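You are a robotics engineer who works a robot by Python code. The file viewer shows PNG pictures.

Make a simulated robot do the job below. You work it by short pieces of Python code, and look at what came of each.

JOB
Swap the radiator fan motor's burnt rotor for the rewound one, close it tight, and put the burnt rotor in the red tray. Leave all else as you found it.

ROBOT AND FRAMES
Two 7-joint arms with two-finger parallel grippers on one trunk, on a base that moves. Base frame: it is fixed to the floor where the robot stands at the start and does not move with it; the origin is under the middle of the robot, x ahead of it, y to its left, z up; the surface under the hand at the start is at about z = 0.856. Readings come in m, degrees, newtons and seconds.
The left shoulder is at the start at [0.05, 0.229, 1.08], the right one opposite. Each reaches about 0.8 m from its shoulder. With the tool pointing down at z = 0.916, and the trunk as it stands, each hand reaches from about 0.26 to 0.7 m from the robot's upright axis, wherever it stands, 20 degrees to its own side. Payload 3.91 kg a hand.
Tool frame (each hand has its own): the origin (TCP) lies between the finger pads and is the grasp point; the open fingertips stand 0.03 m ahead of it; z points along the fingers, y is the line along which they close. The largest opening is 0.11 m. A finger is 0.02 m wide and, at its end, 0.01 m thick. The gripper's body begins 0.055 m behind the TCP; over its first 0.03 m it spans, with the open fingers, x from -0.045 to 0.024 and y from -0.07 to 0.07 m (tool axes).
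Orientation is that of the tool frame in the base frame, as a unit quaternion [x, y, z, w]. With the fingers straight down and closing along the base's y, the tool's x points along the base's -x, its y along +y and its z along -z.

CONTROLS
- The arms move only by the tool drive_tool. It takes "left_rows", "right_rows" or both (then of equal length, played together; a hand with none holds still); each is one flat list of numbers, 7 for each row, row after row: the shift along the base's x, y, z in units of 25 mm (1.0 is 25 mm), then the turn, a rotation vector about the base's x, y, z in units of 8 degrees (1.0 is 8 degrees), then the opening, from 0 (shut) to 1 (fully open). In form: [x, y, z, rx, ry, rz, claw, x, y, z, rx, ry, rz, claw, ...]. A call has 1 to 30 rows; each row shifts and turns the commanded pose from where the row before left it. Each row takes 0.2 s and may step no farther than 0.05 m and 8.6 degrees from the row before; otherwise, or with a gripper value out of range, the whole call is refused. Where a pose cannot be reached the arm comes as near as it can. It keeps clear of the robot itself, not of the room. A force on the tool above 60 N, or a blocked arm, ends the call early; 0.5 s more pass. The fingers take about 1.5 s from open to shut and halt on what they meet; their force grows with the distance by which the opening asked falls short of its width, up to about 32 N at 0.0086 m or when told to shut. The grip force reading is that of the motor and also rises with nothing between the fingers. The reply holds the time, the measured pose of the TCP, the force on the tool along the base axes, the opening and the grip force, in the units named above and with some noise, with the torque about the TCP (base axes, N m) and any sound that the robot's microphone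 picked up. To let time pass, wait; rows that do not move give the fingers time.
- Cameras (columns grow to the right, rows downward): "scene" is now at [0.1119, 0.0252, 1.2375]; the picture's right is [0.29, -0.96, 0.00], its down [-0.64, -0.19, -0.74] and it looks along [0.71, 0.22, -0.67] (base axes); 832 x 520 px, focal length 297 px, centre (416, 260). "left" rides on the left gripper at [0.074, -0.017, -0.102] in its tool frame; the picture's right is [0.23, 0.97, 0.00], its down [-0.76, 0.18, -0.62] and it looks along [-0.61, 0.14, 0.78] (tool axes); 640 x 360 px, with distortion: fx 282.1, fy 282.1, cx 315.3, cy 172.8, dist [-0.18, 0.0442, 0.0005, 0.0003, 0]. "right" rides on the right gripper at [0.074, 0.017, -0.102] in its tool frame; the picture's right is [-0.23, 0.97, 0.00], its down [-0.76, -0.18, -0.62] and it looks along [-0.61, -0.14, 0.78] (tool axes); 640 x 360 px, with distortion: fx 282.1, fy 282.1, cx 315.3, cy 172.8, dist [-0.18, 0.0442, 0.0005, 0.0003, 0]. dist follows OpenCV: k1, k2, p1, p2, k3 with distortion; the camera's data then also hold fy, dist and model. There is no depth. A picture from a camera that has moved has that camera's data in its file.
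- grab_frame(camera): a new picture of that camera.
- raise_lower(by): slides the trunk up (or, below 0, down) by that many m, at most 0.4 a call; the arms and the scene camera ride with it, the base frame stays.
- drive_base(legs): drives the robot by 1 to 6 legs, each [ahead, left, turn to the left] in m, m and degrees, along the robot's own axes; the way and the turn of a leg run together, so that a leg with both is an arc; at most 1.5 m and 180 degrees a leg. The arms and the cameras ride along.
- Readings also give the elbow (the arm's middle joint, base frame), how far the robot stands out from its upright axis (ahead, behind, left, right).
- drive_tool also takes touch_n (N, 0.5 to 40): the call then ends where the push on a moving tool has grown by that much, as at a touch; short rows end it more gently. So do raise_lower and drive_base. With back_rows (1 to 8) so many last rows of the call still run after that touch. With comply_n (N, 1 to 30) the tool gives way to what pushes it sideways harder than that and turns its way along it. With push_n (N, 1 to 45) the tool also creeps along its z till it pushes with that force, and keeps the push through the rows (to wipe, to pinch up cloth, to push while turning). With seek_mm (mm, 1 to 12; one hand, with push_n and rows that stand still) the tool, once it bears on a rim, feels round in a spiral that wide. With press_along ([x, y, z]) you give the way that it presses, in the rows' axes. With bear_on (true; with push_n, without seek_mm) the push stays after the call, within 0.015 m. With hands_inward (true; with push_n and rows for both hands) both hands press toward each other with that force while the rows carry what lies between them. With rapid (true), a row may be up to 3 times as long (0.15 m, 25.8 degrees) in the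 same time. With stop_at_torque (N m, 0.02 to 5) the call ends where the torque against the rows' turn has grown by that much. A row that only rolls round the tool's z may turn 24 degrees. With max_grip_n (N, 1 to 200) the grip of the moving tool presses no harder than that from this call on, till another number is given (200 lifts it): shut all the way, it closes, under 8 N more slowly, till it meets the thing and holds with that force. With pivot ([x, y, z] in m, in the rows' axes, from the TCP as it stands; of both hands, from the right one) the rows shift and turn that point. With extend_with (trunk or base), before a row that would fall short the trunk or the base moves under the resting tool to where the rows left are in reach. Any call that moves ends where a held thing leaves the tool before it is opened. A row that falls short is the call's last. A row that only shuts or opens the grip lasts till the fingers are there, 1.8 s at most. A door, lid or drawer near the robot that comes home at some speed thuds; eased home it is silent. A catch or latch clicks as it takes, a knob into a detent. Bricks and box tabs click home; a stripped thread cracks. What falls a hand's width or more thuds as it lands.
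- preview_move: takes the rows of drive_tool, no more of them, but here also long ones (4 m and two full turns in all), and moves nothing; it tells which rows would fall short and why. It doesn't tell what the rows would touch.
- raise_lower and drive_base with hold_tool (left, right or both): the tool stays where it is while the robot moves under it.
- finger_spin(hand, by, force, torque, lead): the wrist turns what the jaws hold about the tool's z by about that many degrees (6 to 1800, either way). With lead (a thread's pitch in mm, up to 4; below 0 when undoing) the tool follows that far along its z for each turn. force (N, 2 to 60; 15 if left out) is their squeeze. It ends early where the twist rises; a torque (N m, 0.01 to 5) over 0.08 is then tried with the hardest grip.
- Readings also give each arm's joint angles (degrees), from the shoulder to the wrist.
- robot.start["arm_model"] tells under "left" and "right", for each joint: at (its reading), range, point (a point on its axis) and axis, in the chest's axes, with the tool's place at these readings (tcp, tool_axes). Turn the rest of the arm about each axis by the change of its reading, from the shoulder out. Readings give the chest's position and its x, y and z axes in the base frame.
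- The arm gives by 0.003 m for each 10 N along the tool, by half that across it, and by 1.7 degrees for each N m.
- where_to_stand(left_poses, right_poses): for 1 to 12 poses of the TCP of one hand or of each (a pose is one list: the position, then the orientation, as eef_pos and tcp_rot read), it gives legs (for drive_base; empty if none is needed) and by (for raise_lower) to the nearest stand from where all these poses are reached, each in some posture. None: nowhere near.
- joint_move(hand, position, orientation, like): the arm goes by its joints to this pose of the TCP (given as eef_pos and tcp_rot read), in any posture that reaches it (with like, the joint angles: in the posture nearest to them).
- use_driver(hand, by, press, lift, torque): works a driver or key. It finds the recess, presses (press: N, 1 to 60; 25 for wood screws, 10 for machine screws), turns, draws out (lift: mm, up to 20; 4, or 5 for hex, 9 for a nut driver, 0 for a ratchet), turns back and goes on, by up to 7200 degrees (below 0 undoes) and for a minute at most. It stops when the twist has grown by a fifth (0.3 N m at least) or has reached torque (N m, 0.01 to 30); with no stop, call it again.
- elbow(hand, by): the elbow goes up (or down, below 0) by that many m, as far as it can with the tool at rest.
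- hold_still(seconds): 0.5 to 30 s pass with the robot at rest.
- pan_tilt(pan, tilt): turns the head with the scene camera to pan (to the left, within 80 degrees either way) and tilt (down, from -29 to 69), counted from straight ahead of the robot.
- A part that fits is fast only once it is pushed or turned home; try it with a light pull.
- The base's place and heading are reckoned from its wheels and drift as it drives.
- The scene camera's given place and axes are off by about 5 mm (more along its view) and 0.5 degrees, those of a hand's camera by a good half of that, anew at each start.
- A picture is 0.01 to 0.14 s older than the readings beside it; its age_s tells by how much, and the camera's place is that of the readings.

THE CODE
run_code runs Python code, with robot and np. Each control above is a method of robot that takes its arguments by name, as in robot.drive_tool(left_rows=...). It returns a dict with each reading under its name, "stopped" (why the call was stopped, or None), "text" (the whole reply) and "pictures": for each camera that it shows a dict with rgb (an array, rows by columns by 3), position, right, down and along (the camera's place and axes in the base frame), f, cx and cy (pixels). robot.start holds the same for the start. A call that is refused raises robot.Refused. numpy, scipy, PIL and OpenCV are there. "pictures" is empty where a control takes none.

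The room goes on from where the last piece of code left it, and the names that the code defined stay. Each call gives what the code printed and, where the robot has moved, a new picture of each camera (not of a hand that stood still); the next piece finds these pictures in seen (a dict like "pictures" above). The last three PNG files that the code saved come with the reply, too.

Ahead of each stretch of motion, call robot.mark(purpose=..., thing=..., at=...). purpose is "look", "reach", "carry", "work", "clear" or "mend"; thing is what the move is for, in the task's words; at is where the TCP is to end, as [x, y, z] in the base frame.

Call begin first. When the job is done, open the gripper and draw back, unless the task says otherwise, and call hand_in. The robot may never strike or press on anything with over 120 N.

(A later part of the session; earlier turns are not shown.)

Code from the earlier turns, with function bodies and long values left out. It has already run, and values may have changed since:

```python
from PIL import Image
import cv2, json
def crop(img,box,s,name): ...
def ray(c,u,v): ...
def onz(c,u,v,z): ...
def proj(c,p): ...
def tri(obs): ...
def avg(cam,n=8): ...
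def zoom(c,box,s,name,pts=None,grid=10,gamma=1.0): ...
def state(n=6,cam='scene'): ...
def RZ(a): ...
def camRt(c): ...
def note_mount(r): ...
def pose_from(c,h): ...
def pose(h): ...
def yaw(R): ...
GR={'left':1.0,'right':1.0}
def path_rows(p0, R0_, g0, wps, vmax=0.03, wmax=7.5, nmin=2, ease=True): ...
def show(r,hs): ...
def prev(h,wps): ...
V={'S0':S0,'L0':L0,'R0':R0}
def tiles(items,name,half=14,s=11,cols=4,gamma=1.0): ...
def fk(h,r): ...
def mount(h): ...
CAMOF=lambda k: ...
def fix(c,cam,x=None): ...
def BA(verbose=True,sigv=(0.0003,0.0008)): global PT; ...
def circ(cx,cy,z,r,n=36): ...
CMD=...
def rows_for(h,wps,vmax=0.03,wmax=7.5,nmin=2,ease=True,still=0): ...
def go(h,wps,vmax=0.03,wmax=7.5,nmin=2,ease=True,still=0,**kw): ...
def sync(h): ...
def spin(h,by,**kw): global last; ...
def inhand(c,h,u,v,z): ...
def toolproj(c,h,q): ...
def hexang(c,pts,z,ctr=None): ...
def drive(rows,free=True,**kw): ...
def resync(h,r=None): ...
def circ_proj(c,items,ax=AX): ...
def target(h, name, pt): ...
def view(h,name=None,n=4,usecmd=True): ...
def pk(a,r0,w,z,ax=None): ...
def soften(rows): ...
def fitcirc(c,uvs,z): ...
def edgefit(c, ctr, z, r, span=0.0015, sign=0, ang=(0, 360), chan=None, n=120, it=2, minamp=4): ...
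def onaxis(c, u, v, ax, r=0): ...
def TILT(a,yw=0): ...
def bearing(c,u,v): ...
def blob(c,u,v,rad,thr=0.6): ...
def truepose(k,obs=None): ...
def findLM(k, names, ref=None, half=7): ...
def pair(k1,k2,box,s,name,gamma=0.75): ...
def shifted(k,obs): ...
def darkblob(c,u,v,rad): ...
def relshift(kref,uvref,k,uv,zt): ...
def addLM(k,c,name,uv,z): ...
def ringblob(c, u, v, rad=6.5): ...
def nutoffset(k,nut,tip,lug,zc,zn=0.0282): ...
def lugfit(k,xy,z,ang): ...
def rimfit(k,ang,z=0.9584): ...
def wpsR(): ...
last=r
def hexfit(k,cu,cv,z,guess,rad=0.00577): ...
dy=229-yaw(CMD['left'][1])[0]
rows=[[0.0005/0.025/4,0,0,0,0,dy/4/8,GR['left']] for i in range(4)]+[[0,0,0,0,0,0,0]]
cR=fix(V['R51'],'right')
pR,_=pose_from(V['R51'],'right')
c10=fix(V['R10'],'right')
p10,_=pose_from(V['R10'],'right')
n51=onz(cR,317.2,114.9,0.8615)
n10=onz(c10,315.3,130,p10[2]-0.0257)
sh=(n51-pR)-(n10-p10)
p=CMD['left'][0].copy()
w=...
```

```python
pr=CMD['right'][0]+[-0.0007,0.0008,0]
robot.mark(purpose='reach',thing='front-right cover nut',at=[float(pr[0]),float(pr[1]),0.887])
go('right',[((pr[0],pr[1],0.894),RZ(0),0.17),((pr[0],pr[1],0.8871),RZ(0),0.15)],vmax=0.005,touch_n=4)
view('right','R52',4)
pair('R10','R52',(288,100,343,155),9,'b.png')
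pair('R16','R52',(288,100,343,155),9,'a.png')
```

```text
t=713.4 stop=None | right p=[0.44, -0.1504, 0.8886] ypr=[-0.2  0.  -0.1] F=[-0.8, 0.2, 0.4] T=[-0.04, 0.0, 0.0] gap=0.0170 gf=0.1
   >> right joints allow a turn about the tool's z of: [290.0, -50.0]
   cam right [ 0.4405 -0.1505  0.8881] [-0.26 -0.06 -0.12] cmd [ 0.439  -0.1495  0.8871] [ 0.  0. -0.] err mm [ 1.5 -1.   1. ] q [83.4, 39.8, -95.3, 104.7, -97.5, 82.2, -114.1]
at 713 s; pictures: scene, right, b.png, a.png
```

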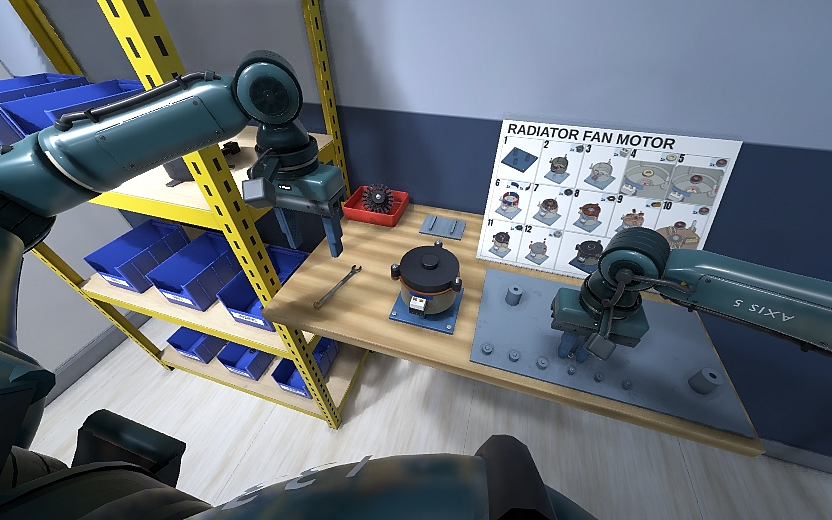

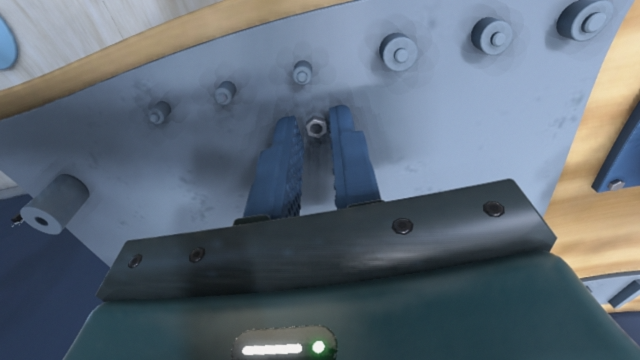

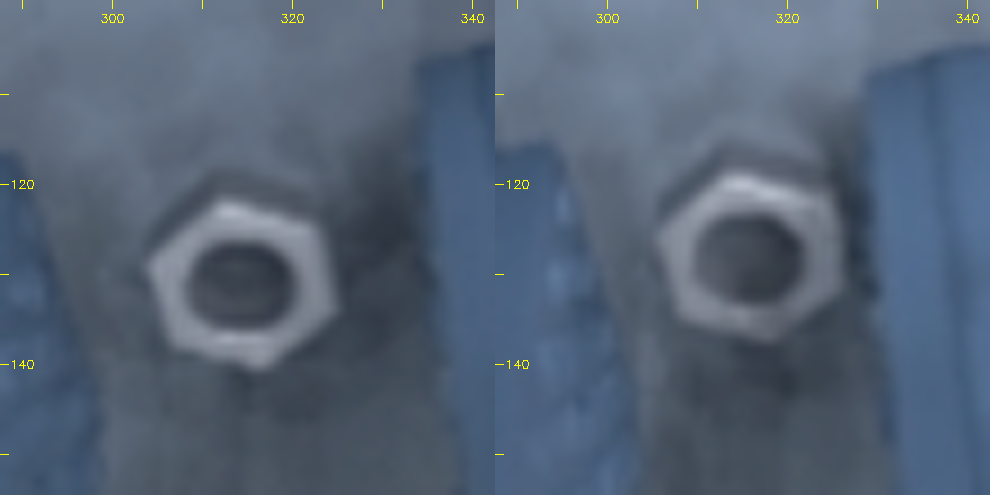

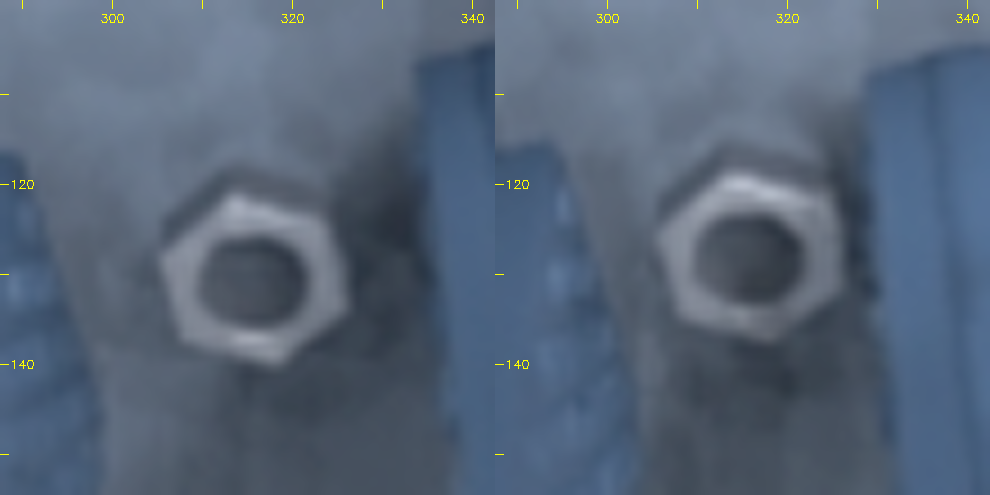

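```python
drive({'right':[[-0.0005/0.025,0.0002/0.025,-0.0008/0.025,0,0,0,0.13],[0,0,0,0,0,0,0]]},free=False,max_grip_n=20)
view('right','R53',3)
p=CMD['right'][0].copy()
if 0.007<last['right_finger_gap']<0.0115:
    robot.mark(purpose='carry',thing='front-right cover nut',at=[0.458,0.0553,0.994])
    go('right',[(p+[0,0,0.03],RZ(0),0),((0.444,-0.09,0.985),RZ(0),0),((0.452,-0.01,1.021),RZ(0),0),((0.4575,0.048,1.021),RZ(0),0),((0.458,0.0553,1.013),RZ(0),0)],vmax=0.026)
    view('right','R54',5)
    pair('R53','R54',(285,85,345,145),8,'a.png')
    zoom(V['R54'],(285,85,345,145),14,'b.png',gamma=0.6)
```

```text
t=714.6 stop=None | right p=[0.4382, -0.1503, 0.8859] ypr=[-0.1  0.  -0.1] F=[0.2, 0.6, 0.6] T=[0.01, 0.0, 0.0] gap=0.0096 gf=18.8
   >> right joints allow a turn about the tool's z of: [290.0, -50.0]
   cam right [ 0.4393 -0.1503  0.8867] [-0.3  -0.11 -0.04] cmd [ 0.4388 -0.1495  0.8866] [ 0.  0. -0.] err mm [ 0.5 -0.8  0. ] q [83.3, 40.0, -95.4, 105.0, -97.6, 82.1, -113.9]
t=717.4 stop=None | right p=[0.4564, 0.0553, 1.0129] ypr=[-0.1  0.  -0.2] F=[-0.4, -0.5, -0.5] T=[-0.02, -0.01, -0.02] gap=0.0096 gf=19.2
   >> right joints allow a turn about the tool's z of: [280.0, -60.0]
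   cam right [0.458  0.0556 1.0128] [-0.19  0.04 -0.1 ] cmd [0.458  0.0553 1.013 ] [ 0.  0. -0.] err mm [-0.   0.3 -0.2] q [94.9, 3.5, -87.0, 78.0, -85.9, 94.4, -105.0]
at 717 s; pictures: scene, right, a.png, b.png
```

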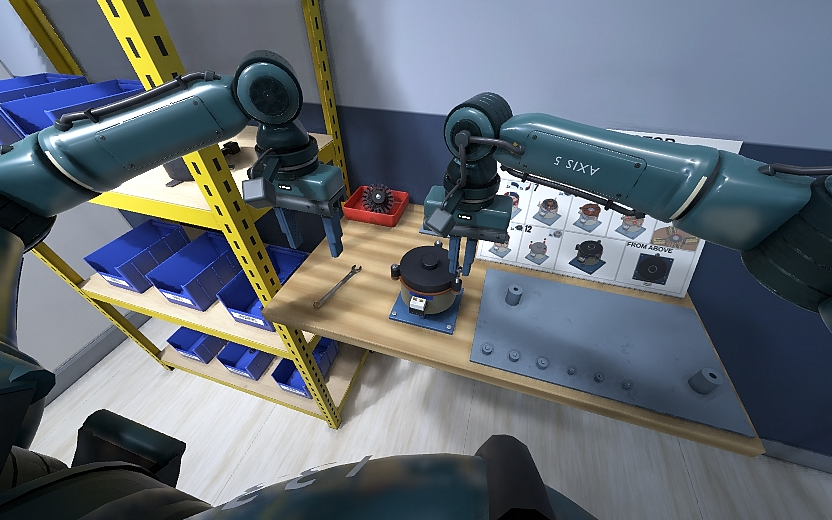

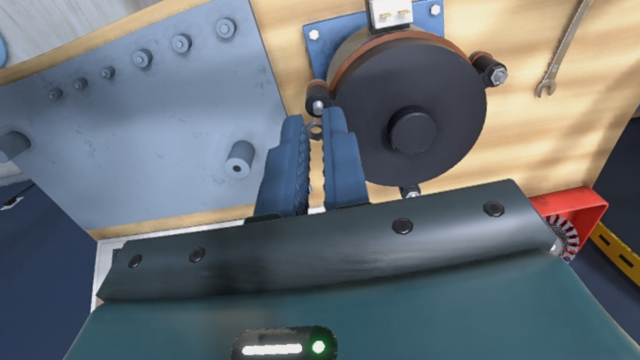

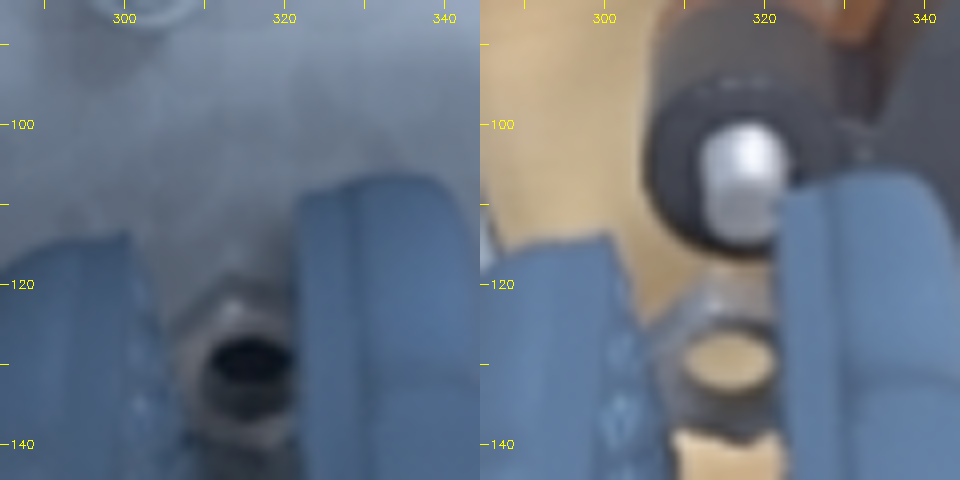

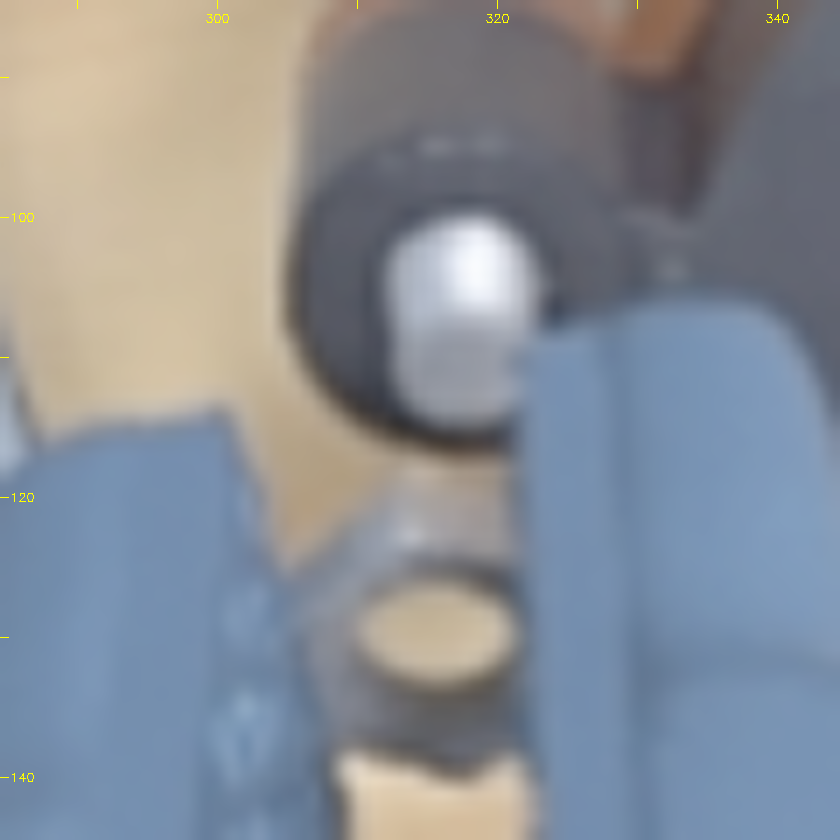

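```python
d=nutoffset('R54',(315.7,129.7),(317.6,111.2),(317.4,105.4),0.9584,zn=0.0274)
print(CMD['right'][0])
if np.abs(d[:2]).max()<0.003:
    p=CMD['right'][0]+[d[0],d[1],0]
    go('right',[((p[0],p[1],0.9995),RZ(0),0)],vmax=0.005,touch_n=3)
    view('right','R55',5)
    zoom(V['R55'],(285,90,345,150),14,'b.png',gamma=0.6)
```

```text
tcp [0.4575 0.0554 1.0129] nut [0.4577 0.0554 0.9855] tip [0.4569 0.0567 0.9657] lug [0.4567 0.0566 0.9584]
shift [ -0.8664   1.2406 -23.4527]
[0.4578 0.0553 1.013 ]
t=718.6 stop=None | right p=[0.4566, 0.0553, 1.0] ypr=[-0.1  0.  -0.1] F=[-0.6, 1.1, 0.0] T=[-0.06, 0.01, 0.01] gap=0.0096 gf=19.5
   >> right joints allow a turn about the tool's z of: [280.0, -60.0]
   cam right [0.4579 0.0572 1.0003] [-0.17 -0.05 -0.14] cmd [0.457  0.0566 0.9995] [ 0.  0. -0.] err mm [1.  0.7 0.8] q [93.7, 3.5, -87.9, 78.4, -86.9, 93.1, -104.8]
at 719 s; pictures: scene, right, b.png
```

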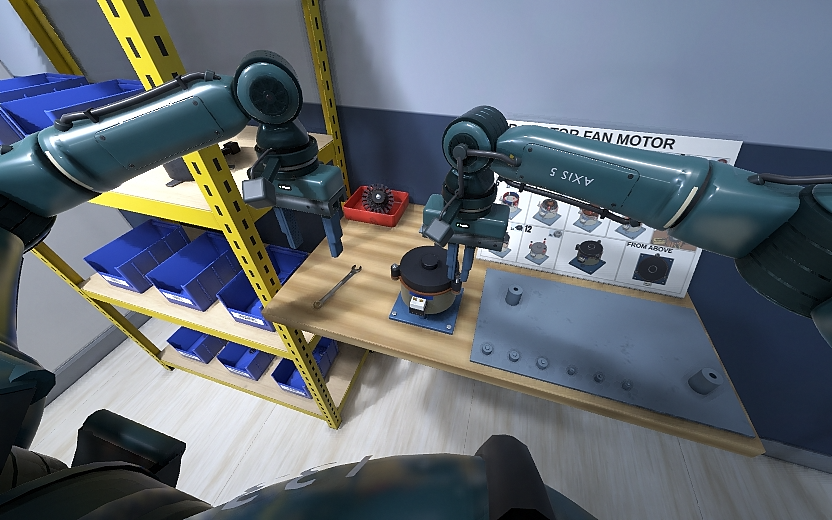

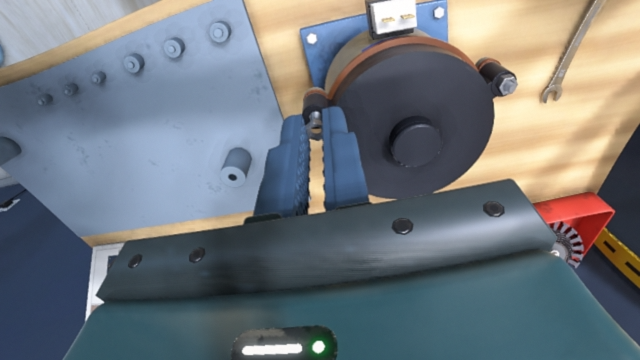

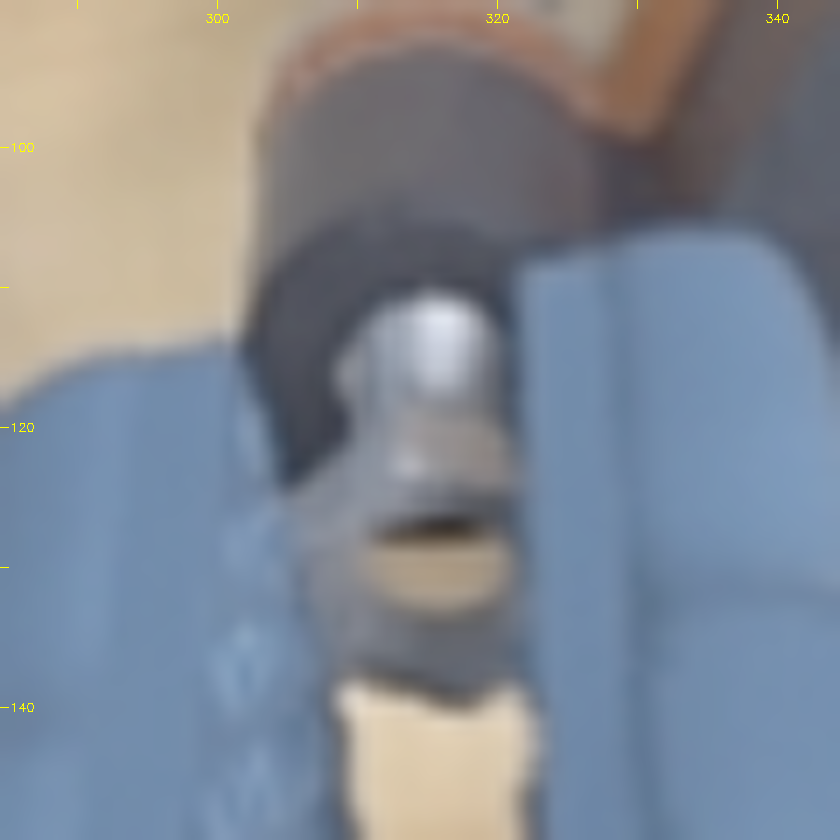

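```python
k='R55';c=fix(V[k],'right');p,R=pose_from(V[k],'right')
n=p+R.apply(inhand(V[k],'right',315.7,129.7,0.0274));b=onz(c,315.0,116.2,0.9584);d=b-n;print(p,n,b,d*1000)
if np.abs(d[:2]).max()<0.0012:
    p=CMD['right'][0]+[d[0],d[1],0]
    r=go('right',[((p[0],p[1],0.9982),RZ(0),0),((p[0],p[1],0.9915),RZ(0),0)],vmax=0.0012,ease=False,touch_n=3,free=False)
    view('right','R56',4,usecmd=False)
    pair('R55','R56',(285,90,345,150),8,'a.png')
```

```text
[0.4571 0.0564 0.9999] [0.4573 0.0564 0.9725] [0.4566 0.0561 0.9584] [ -0.7441  -0.2718 -14.0797]
t=720.5 stop=stopped in row 7 (right hand): the force on the tool changed by as much as was asked; the commanded pose now lies on the row's line, as far along as the tool got | right p=[0.4563, 0.0567, 0.9922] ypr=[-0.1  0.  -0.1] F=[0.2, 0.4, 0.2] T=[-0.01, 0.0, -0.02] gap=0.0096 gf=19.3
   >> right joints allow a turn about the tool's z of: [280.0, -60.0] / stopped in row 7 (right hand): the force on the tool changed by as much as was asked; the commanded pose now lies on the row's line, as far along as the tool got
   cam right [0.4574 0.0558 0.9934] [-0.28 -0.13 -0.04] cmd [0.4563 0.0562 0.9934] [ 0.  0. -0.] err mm [ 1.2 -0.5 -0. ] q [93.0, 3.6, -88.3, 78.8, -87.4, 92.5, -104.5]
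at 721 s; pictures: scene, right, a.png
```

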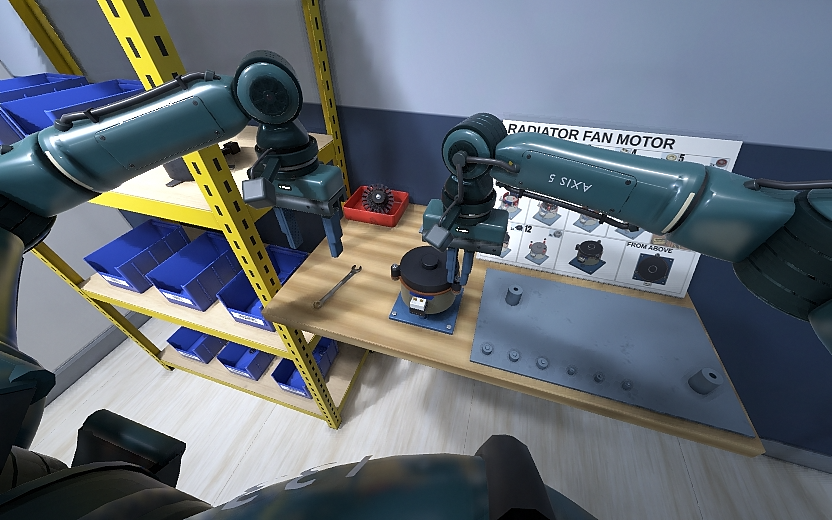

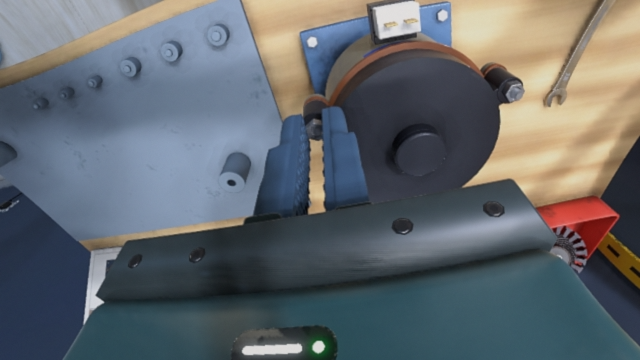

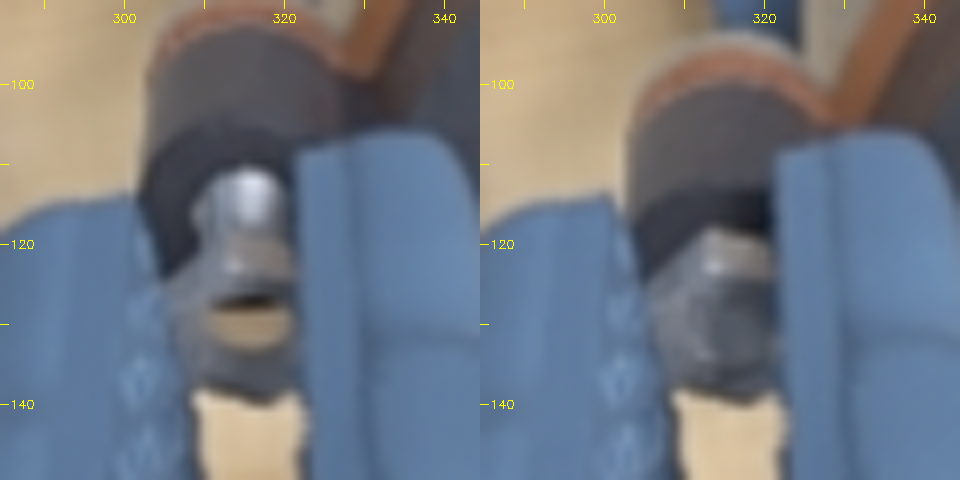

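```python
robot.mark(purpose='work',thing='front-right cover nut',at=[0.4568,0.0562,0.989])
r=spin('right',1800,force=28,lead=0.9,torque=0.35)
view('right','R57',4,usecmd=False)
zoom(V['R57'],(265,70,365,170),8,'a.png',gamma=0.7)
```

```text
t=785.1 stop=None | right p=[0.4573, 0.0557, 0.9895] ypr=[99.2  0.1  0.4] F=[0.2, -0.3, 0.7] T=[0.01, 0.02, -0.02] gap=0.0174 gf=0.0
   >> fingers rolled: 1340.0 / strokes: 8
   cam [0.4574 0.0561 0.9897] [99.15  0.06  0.48] [94.4, 4.0, -90.7, 78.9, -85.5, 90.1, 155.7]
at 785 s; pictures: scene, right, a.png
```

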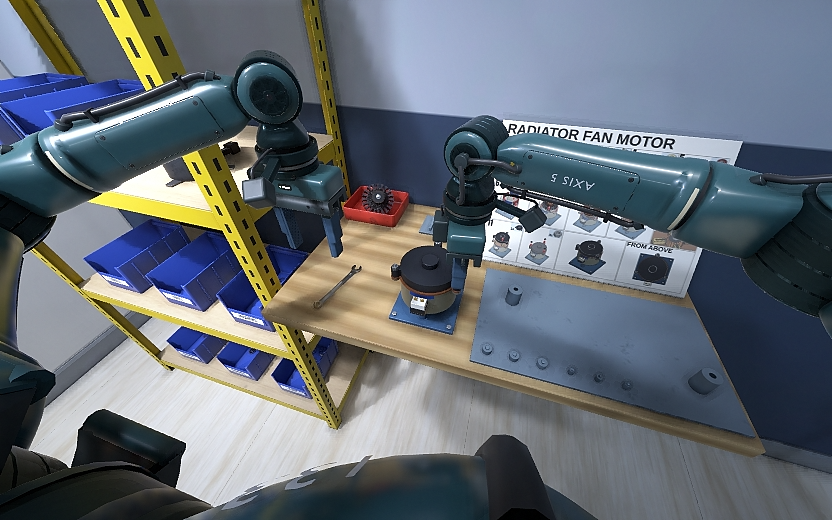

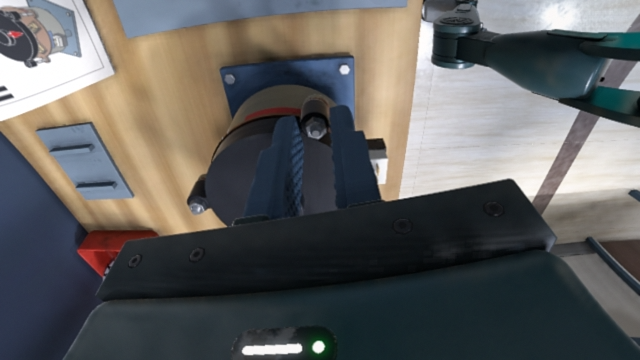

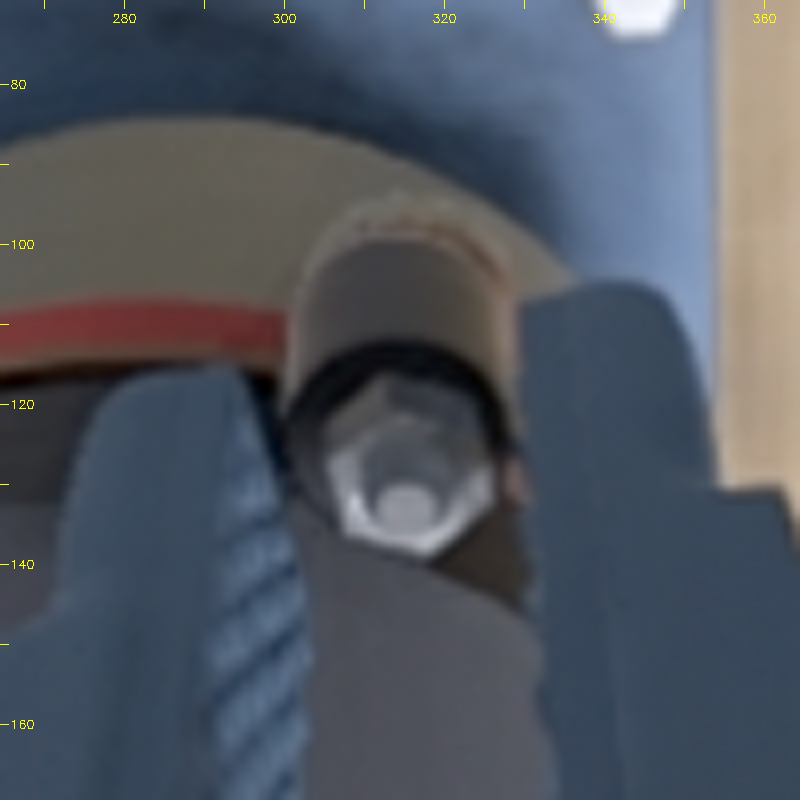

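```python
resync('right',last);GR['right']=0.0174/0.11
print(CMD['right'][0],yaw(CMD['right'][1]))
# roll about the tool's own z, back by 240 degrees, then grip
zt=-CMD['right'][1].apply([0,0,1.0]);print(zt)
rows=[[0,0,0,0,0,20/8,GR['right']] for i in range(12)]+[[0,0,0,0,0,0,0]]
r=drive({'right':rows},free=False,max_grip_n=200)
if not r['stopped'] and r['right_finger_gap']<0.0099:
    rows=[[0,0,-0.00003/0.025,0,0,-10/8,0] for i in range(12)]+[[0,0,0,0,0,-4/8,0] for i in range(18)]
    r=drive({'right':rows},free=False,stop_at_torque=0.22)
view('right','R58',4,usecmd=False)
zoom(V['R58'],(265,70,365,170),8,'a.png',gamma=0.7)
```

```text
[0.4574 0.0559 0.9896] [99.1469  0.0594  0.4832]
[ 0.001  -0.0084  1.    ]
t=788.4 stop=None | right p=[0.4569, 0.0559, 0.9891] ypr=[-20.7  -0.8  -0. ] F=[-1.1, -0.5, 0.4] T=[0.01, 0.01, 0.02] gap=0.0091 gf=31.3
   >> right joints allow a turn about the tool's z of: [260.0, -80.0]
   cam right [0.4572 0.0548 0.989 ] [-20.7   -0.71  -0.12] cmd [0.4574 0.0559 0.9896] [-20.85  -0.45  -0.19] err mm [-0.2 -1.1 -0.6] q [92.2, 3.8, -87.9, 79.2, -88.9, 92.6, -83.9]
t=796.4 stop=None | right p=[0.4568, 0.0558, 0.9893] ypr=[147.4   0.3   0.2] F=[1.3, 1.0, 0.0] T=[0.04, 0.01, 0.14] gap=0.0091 gf=31.7
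   >> right joints allow a turn about the tool's z of: [60.0, -280.0]
   cam right [0.4564 0.0558 0.9902] [147.26   0.25   0.33] cmd [0.4574 0.0559 0.9893] [147.15   0.4    0.28] err mm [-1.  -0.1  1. ] q [93.5, 3.9, -89.5, 78.8, -86.4, 91.2, 107.6]
at 796 s; pictures: scene, right, a.png
```

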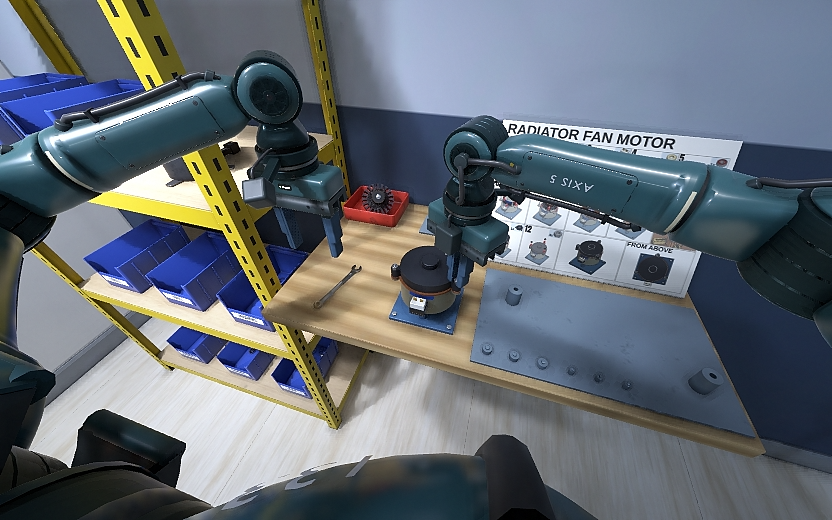

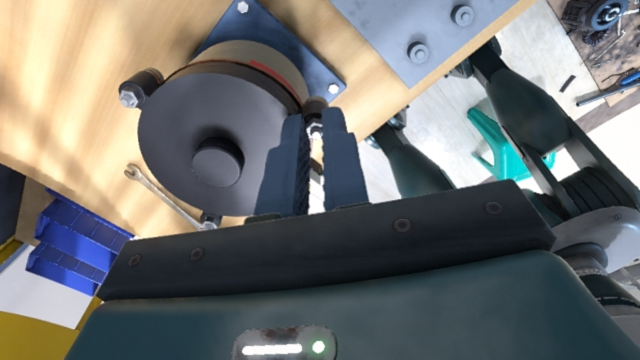

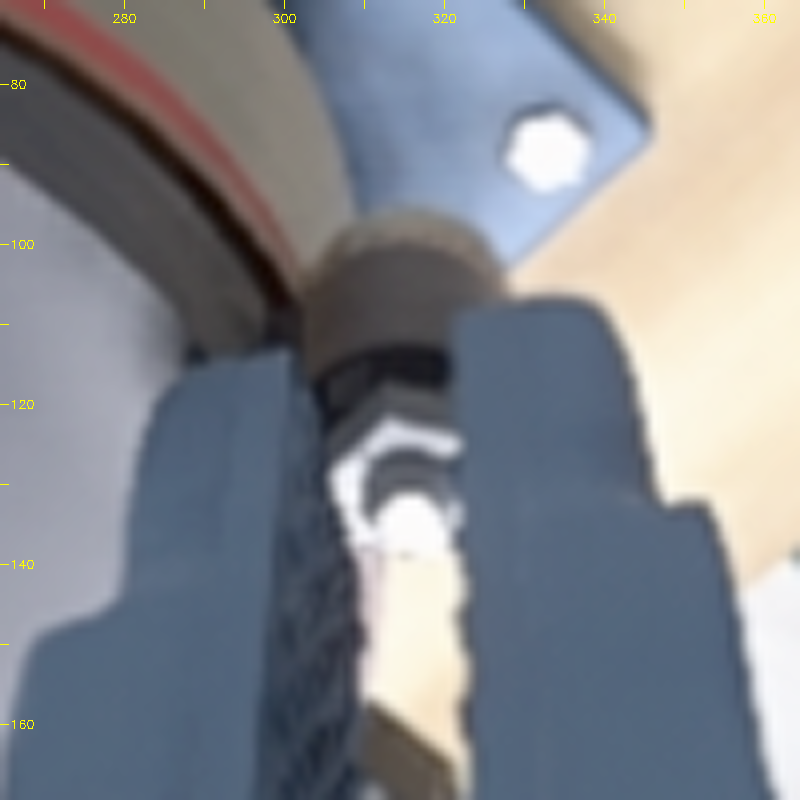

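```python
r=drive({'right':[[0,0,0,0,0,-2/8,0] for i in range(10)]},free=False,stop_at_torque=0.11)
view('right','R59',4,usecmd=False)
pair('R58','R59',(290,100,345,155),9,'a.png')
```

```text
t=799.0 stop=None | right p=[0.4565, 0.0553, 0.9896] ypr=[127.5   0.2   0.4] F=[0.0, -0.4, 0.0] T=[0.01, -0.05, 0.12] gap=0.0101 gf=31.8
   >> right joints allow a turn about the tool's z of: [40.0, -300.0]
   cam right [0.4559 0.0565 0.9902] [127.59   0.3    0.22] cmd [0.4574 0.0559 0.9893] [127.15   0.28   0.4 ] err mm [-1.5  0.6  1. ] q [93.8, 3.9, -89.9, 78.8, -86.1, 90.9, 127.4]
at 799 s; pictures: scene, right, a.png
```

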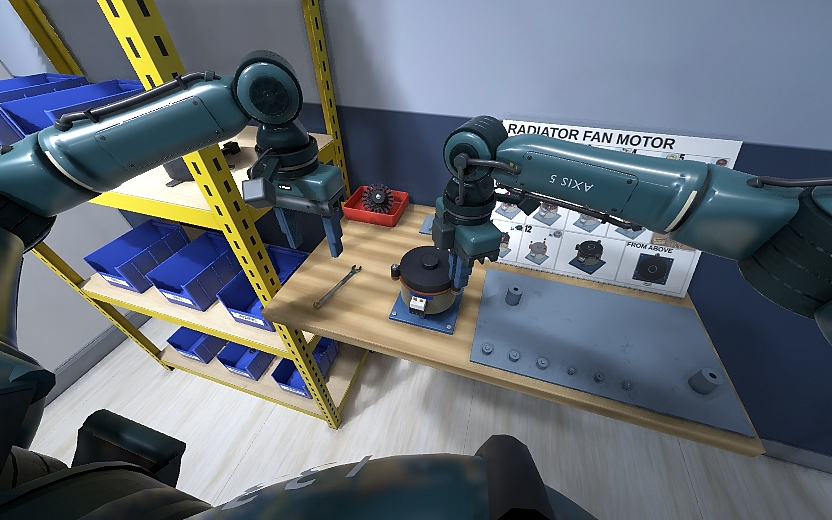

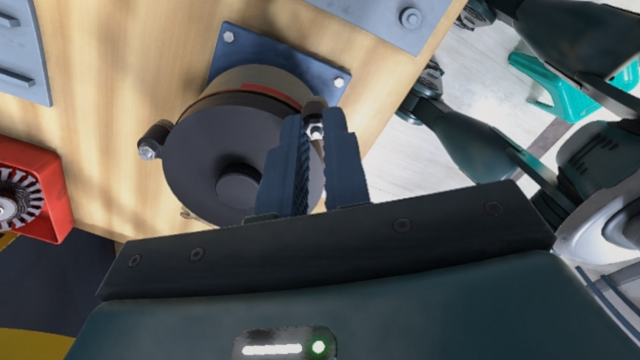

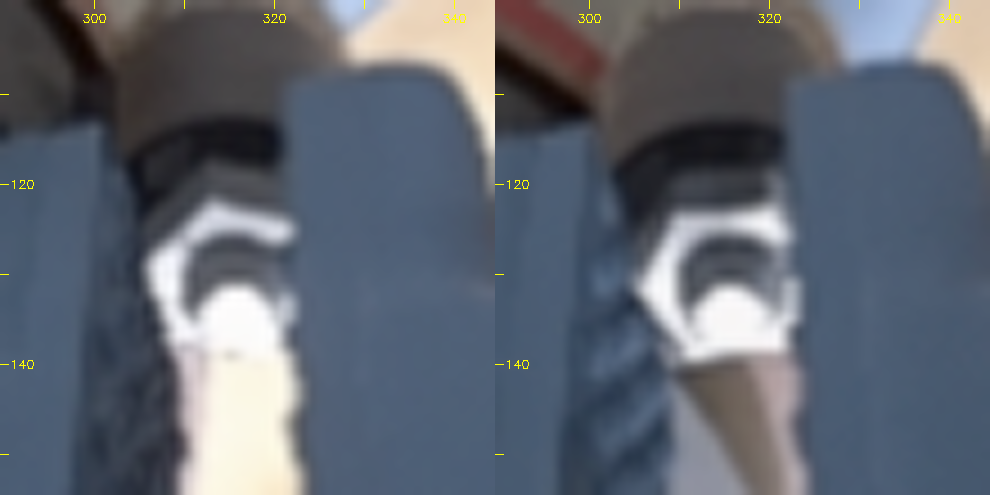

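```python
p=CMD['right'][0].copy()
robot.mark(purpose='clear',thing='front-right cover nut',at=[0.42,-0.13,1.06])
drive({'right':[[0,0,0,0,0,0,0.19]]},free=False)
w=[(p+[0,0,0.02],RZ(135),0.19),((0.452,0.02,1.04),RZ(210),0.3),((0.438,-0.05,1.058),RZ(290),0.45),((0.42,-0.13,1.06),RZ(360),0.55)]
rows=rows_for('right',w,vmax=0.014,wmax=8.4);print(len(rows))
r=drive({'right':rows})
view('right','R60',5);view('left','L50',5)
s=avg('scene',6);V['S20']=s
zoom(s,(330,170,500,345),6,'a.png',grid=0)
zoom(V['R60'],(380,10,640,220),4,'b.png',gamma=0.7,grid=0)
zoom(V['L50'],(30,30,230,200),5,'c.png',gamma=0.7,grid=0)
```

```text
t=799.5 stop=None | right p=[0.4566, 0.0553, 0.9896] ypr=[127.    0.2   0.2] F=[0.3, 0.2, 0.1] T=[0.0, 0.02, 0.0] gap=0.0212 gf=0.0
   >> right joints allow a turn about the tool's z of: [40.0, -300.0]
   cam right [0.4563 0.0545 0.9886] [126.98   0.21   0.21] cmd [0.4574 0.0559 0.9893] [127.15   0.28   0.4 ] err mm [-1.1 -1.4 -0.7] q [93.8, 3.9, -89.9, 78.8, -86.1, 90.9, 128.0]
30
t=806.0 stop=None | right p=[0.4192, -0.1313, 1.0585] ypr=[-0.1 -0.   0.2] F=[-0.5, 0.3, -0.2] T=[0.01, -0.01, 0.01] gap=0.0601 gf=0.1
   >> right joints allow a turn about the tool's z of: [280.0, -60.0]
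   cam right [ 0.4207 -0.1295  1.0587] [-0.19 -0.01  0.19] cmd [ 0.42 -0.13  1.06] [ 0.  0. -0.] err mm [ 0.7  0.5 -1.3] q [95.4, 37.2, -78.0, 107.0, -81.1, 103.0, -108.5]
at 806 s; pictures: scene, right, a.png, b.png, c.png
```

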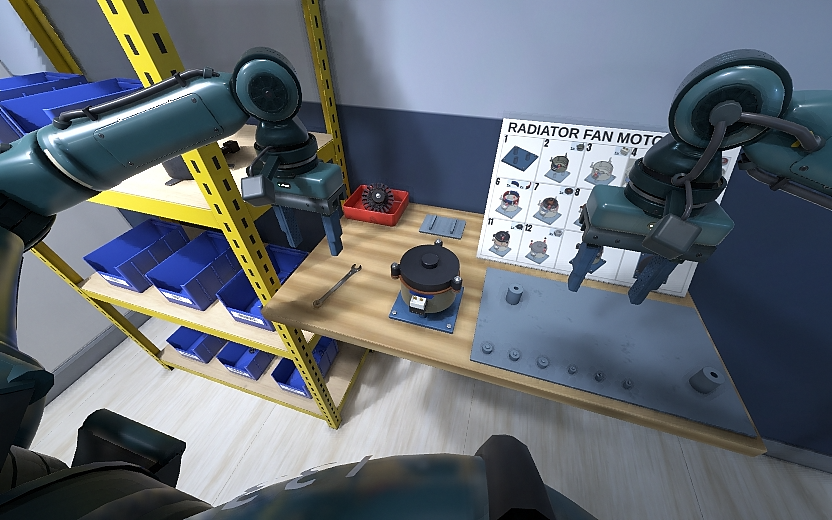

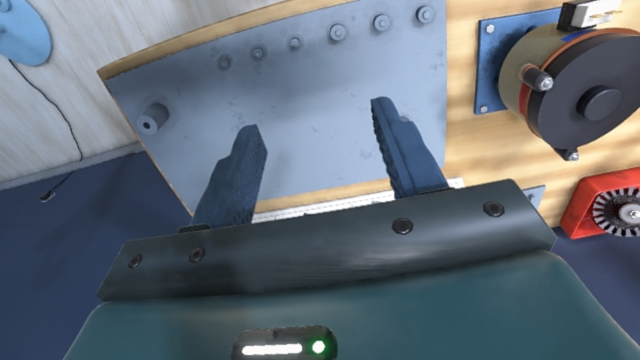

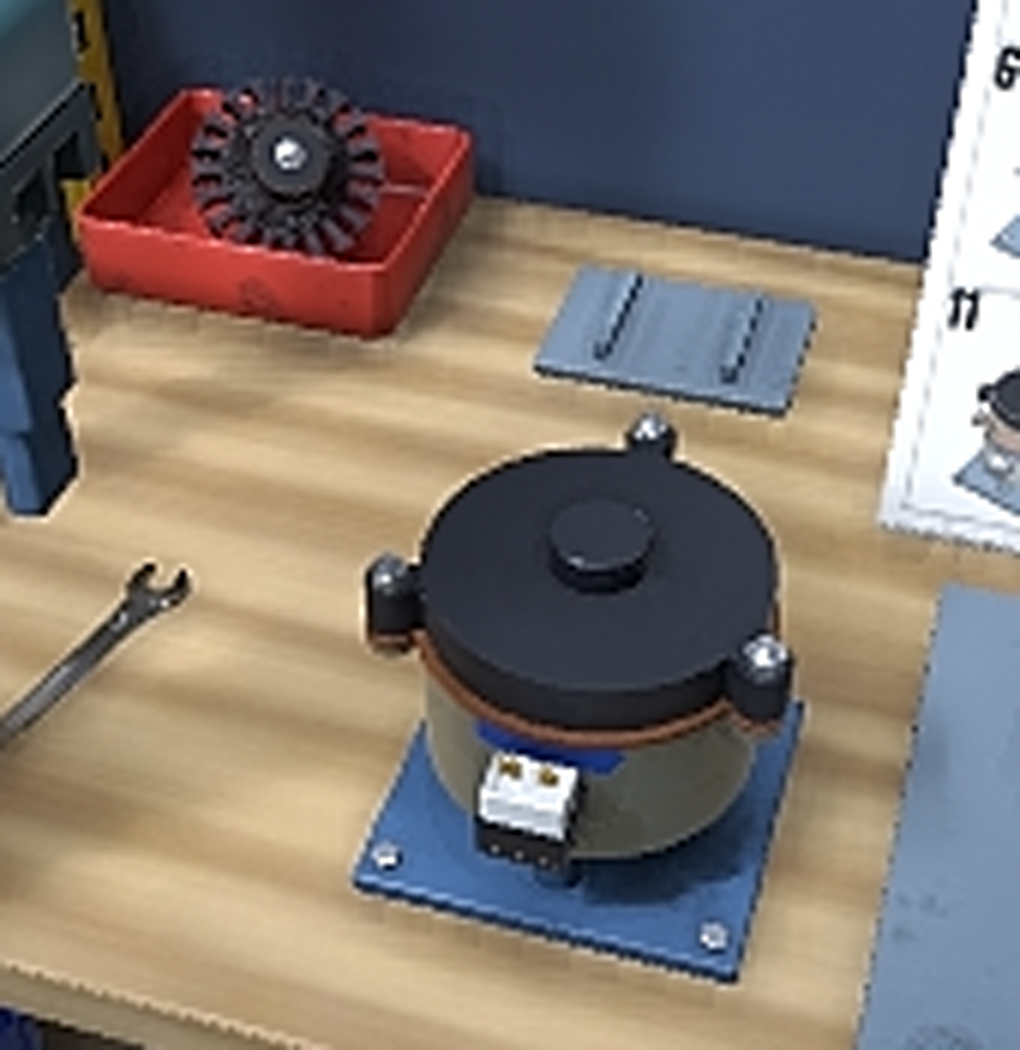

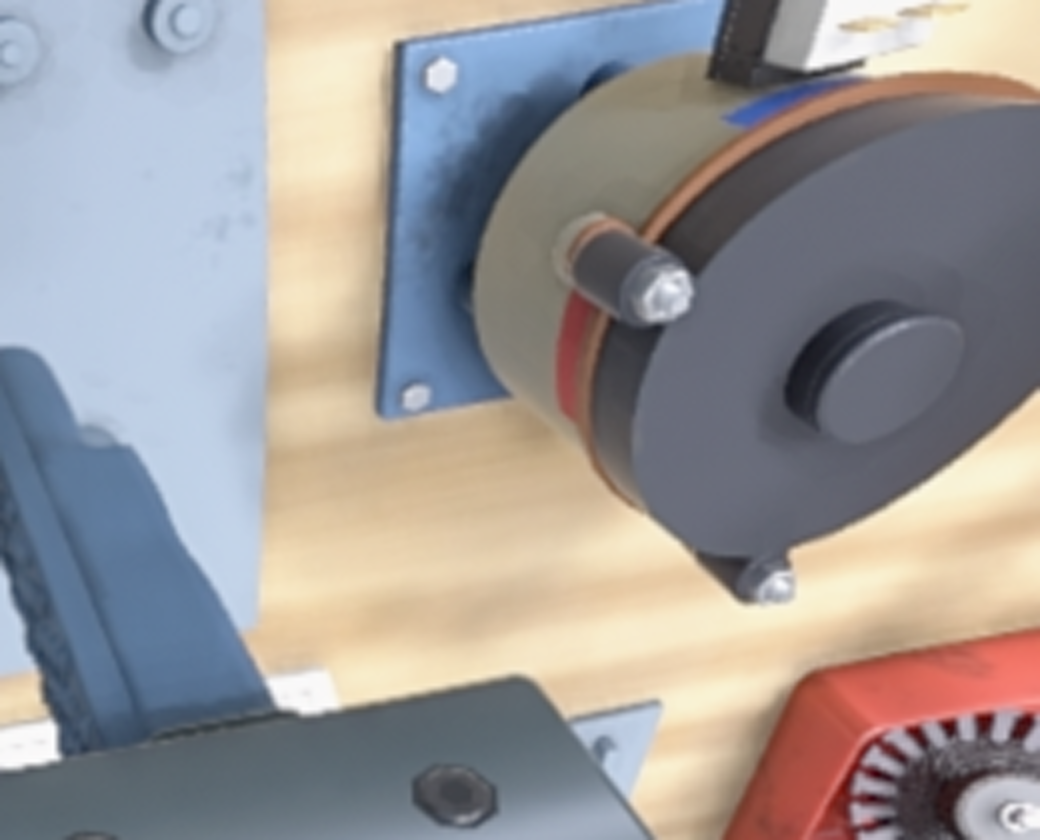

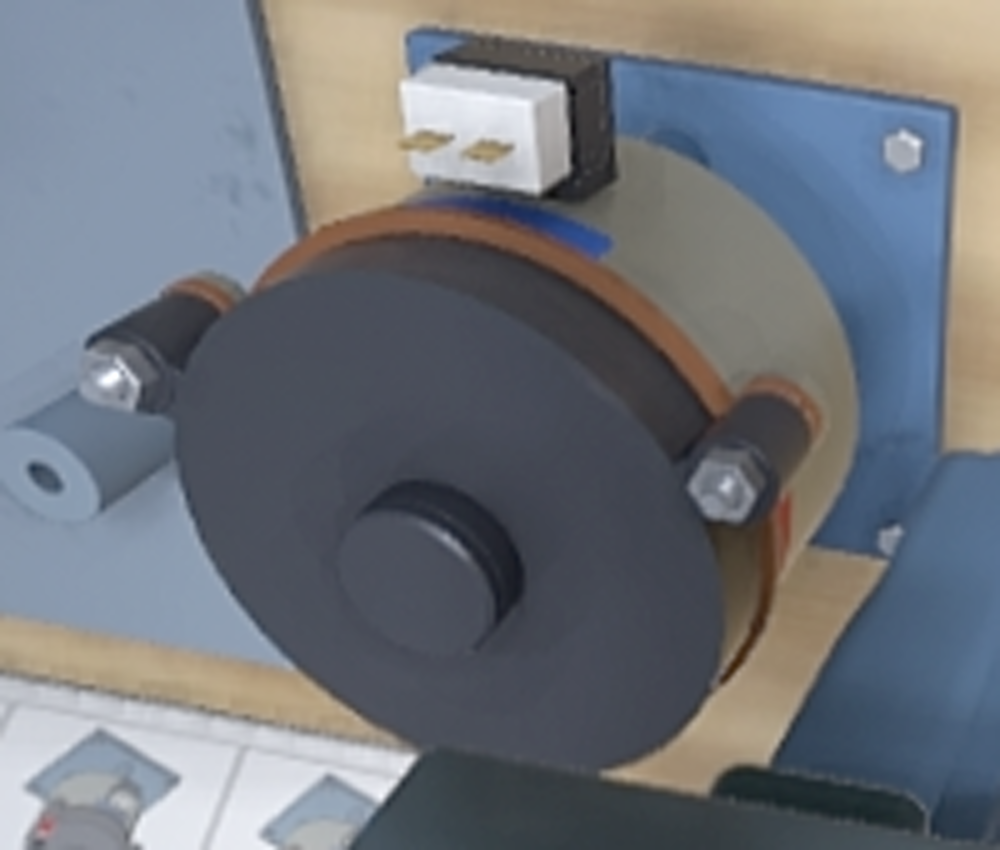

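```python
hexfit('R50',315,110,0.9634,0)
hexfit('L50',174.3,127.2,0.9647,0)
hexfit('R59',315,130.5,0.9634,0)
s0=fix(V['S0'],'scene');s1=fix(V['S20'],'scene')
def ortho(c,z,x0=0.34,x1=0.86,y0=-0.42,y1=0.46,res=0.0009):
    xs=np.arange(x1,x0,-res);ys=np.arange(y1,y0,-res);X,Y=np.meshgrid(xs,ys,indexing='ij')
    uv=proj(c,np.c_[X.ravel(),Y.ravel(),np.full(X.size,z)]).reshape(X.shape+(2,)).astype(np.float32)
    return cv2.remap(c['rgb'].astype(np.uint8),uv[...,0],uv[...,1],cv2.INTER_CUBIC)
Image.fromarray(np.vstack([ortho(s0,0.854),ortho(s1,0.854)])).save('a.png')
a=cv2.resize(s0['rgb'][20:340,0:380].astype(np.uint8),None,fx=2,fy=2,interpolation=cv2.INTER_CUBIC);b=cv2.resize(s1['rgb'][60:380,0:380].astype(np.uint8),None,fx=2,fy=2,interpolation=cv2.INTER_CUBIC)
Image.fromarray(np.hstack([a,b])).save('b.png')
ims=[cv2.resize(V[k]['rgb'][y:y+110,x:x+130].astype(np.uint8),None,fx=4,fy=4,interpolation=cv2.INTER_CUBIC) for k,x,y in (('R60',510,150),('R59',0,135),('S20',315,160))]
Image.fromarray(np.hstack(ims)).save('c.png')
```

```text
R50 score 32.7 aligned yaw mod 60 = 33.0 centre [0.5437 0.1107 0.9634] tcp [0.5439 0.1117 1.0112] yaw 29.889841500126025
L50 score 44.7 aligned yaw mod 60 = 33.0 centre [0.4573 0.1675 0.9647] tcp [0.4016 0.2702 1.0506] yaw 59.877517480450024
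R59 score 88.3 aligned yaw mod 60 = 27.0 centre [0.4556 0.0564 0.9634] tcp [0.4562 0.0559 0.9899] yaw 7.585572807926127
at 806 s; pictures: a.png, b.png, c.png
```

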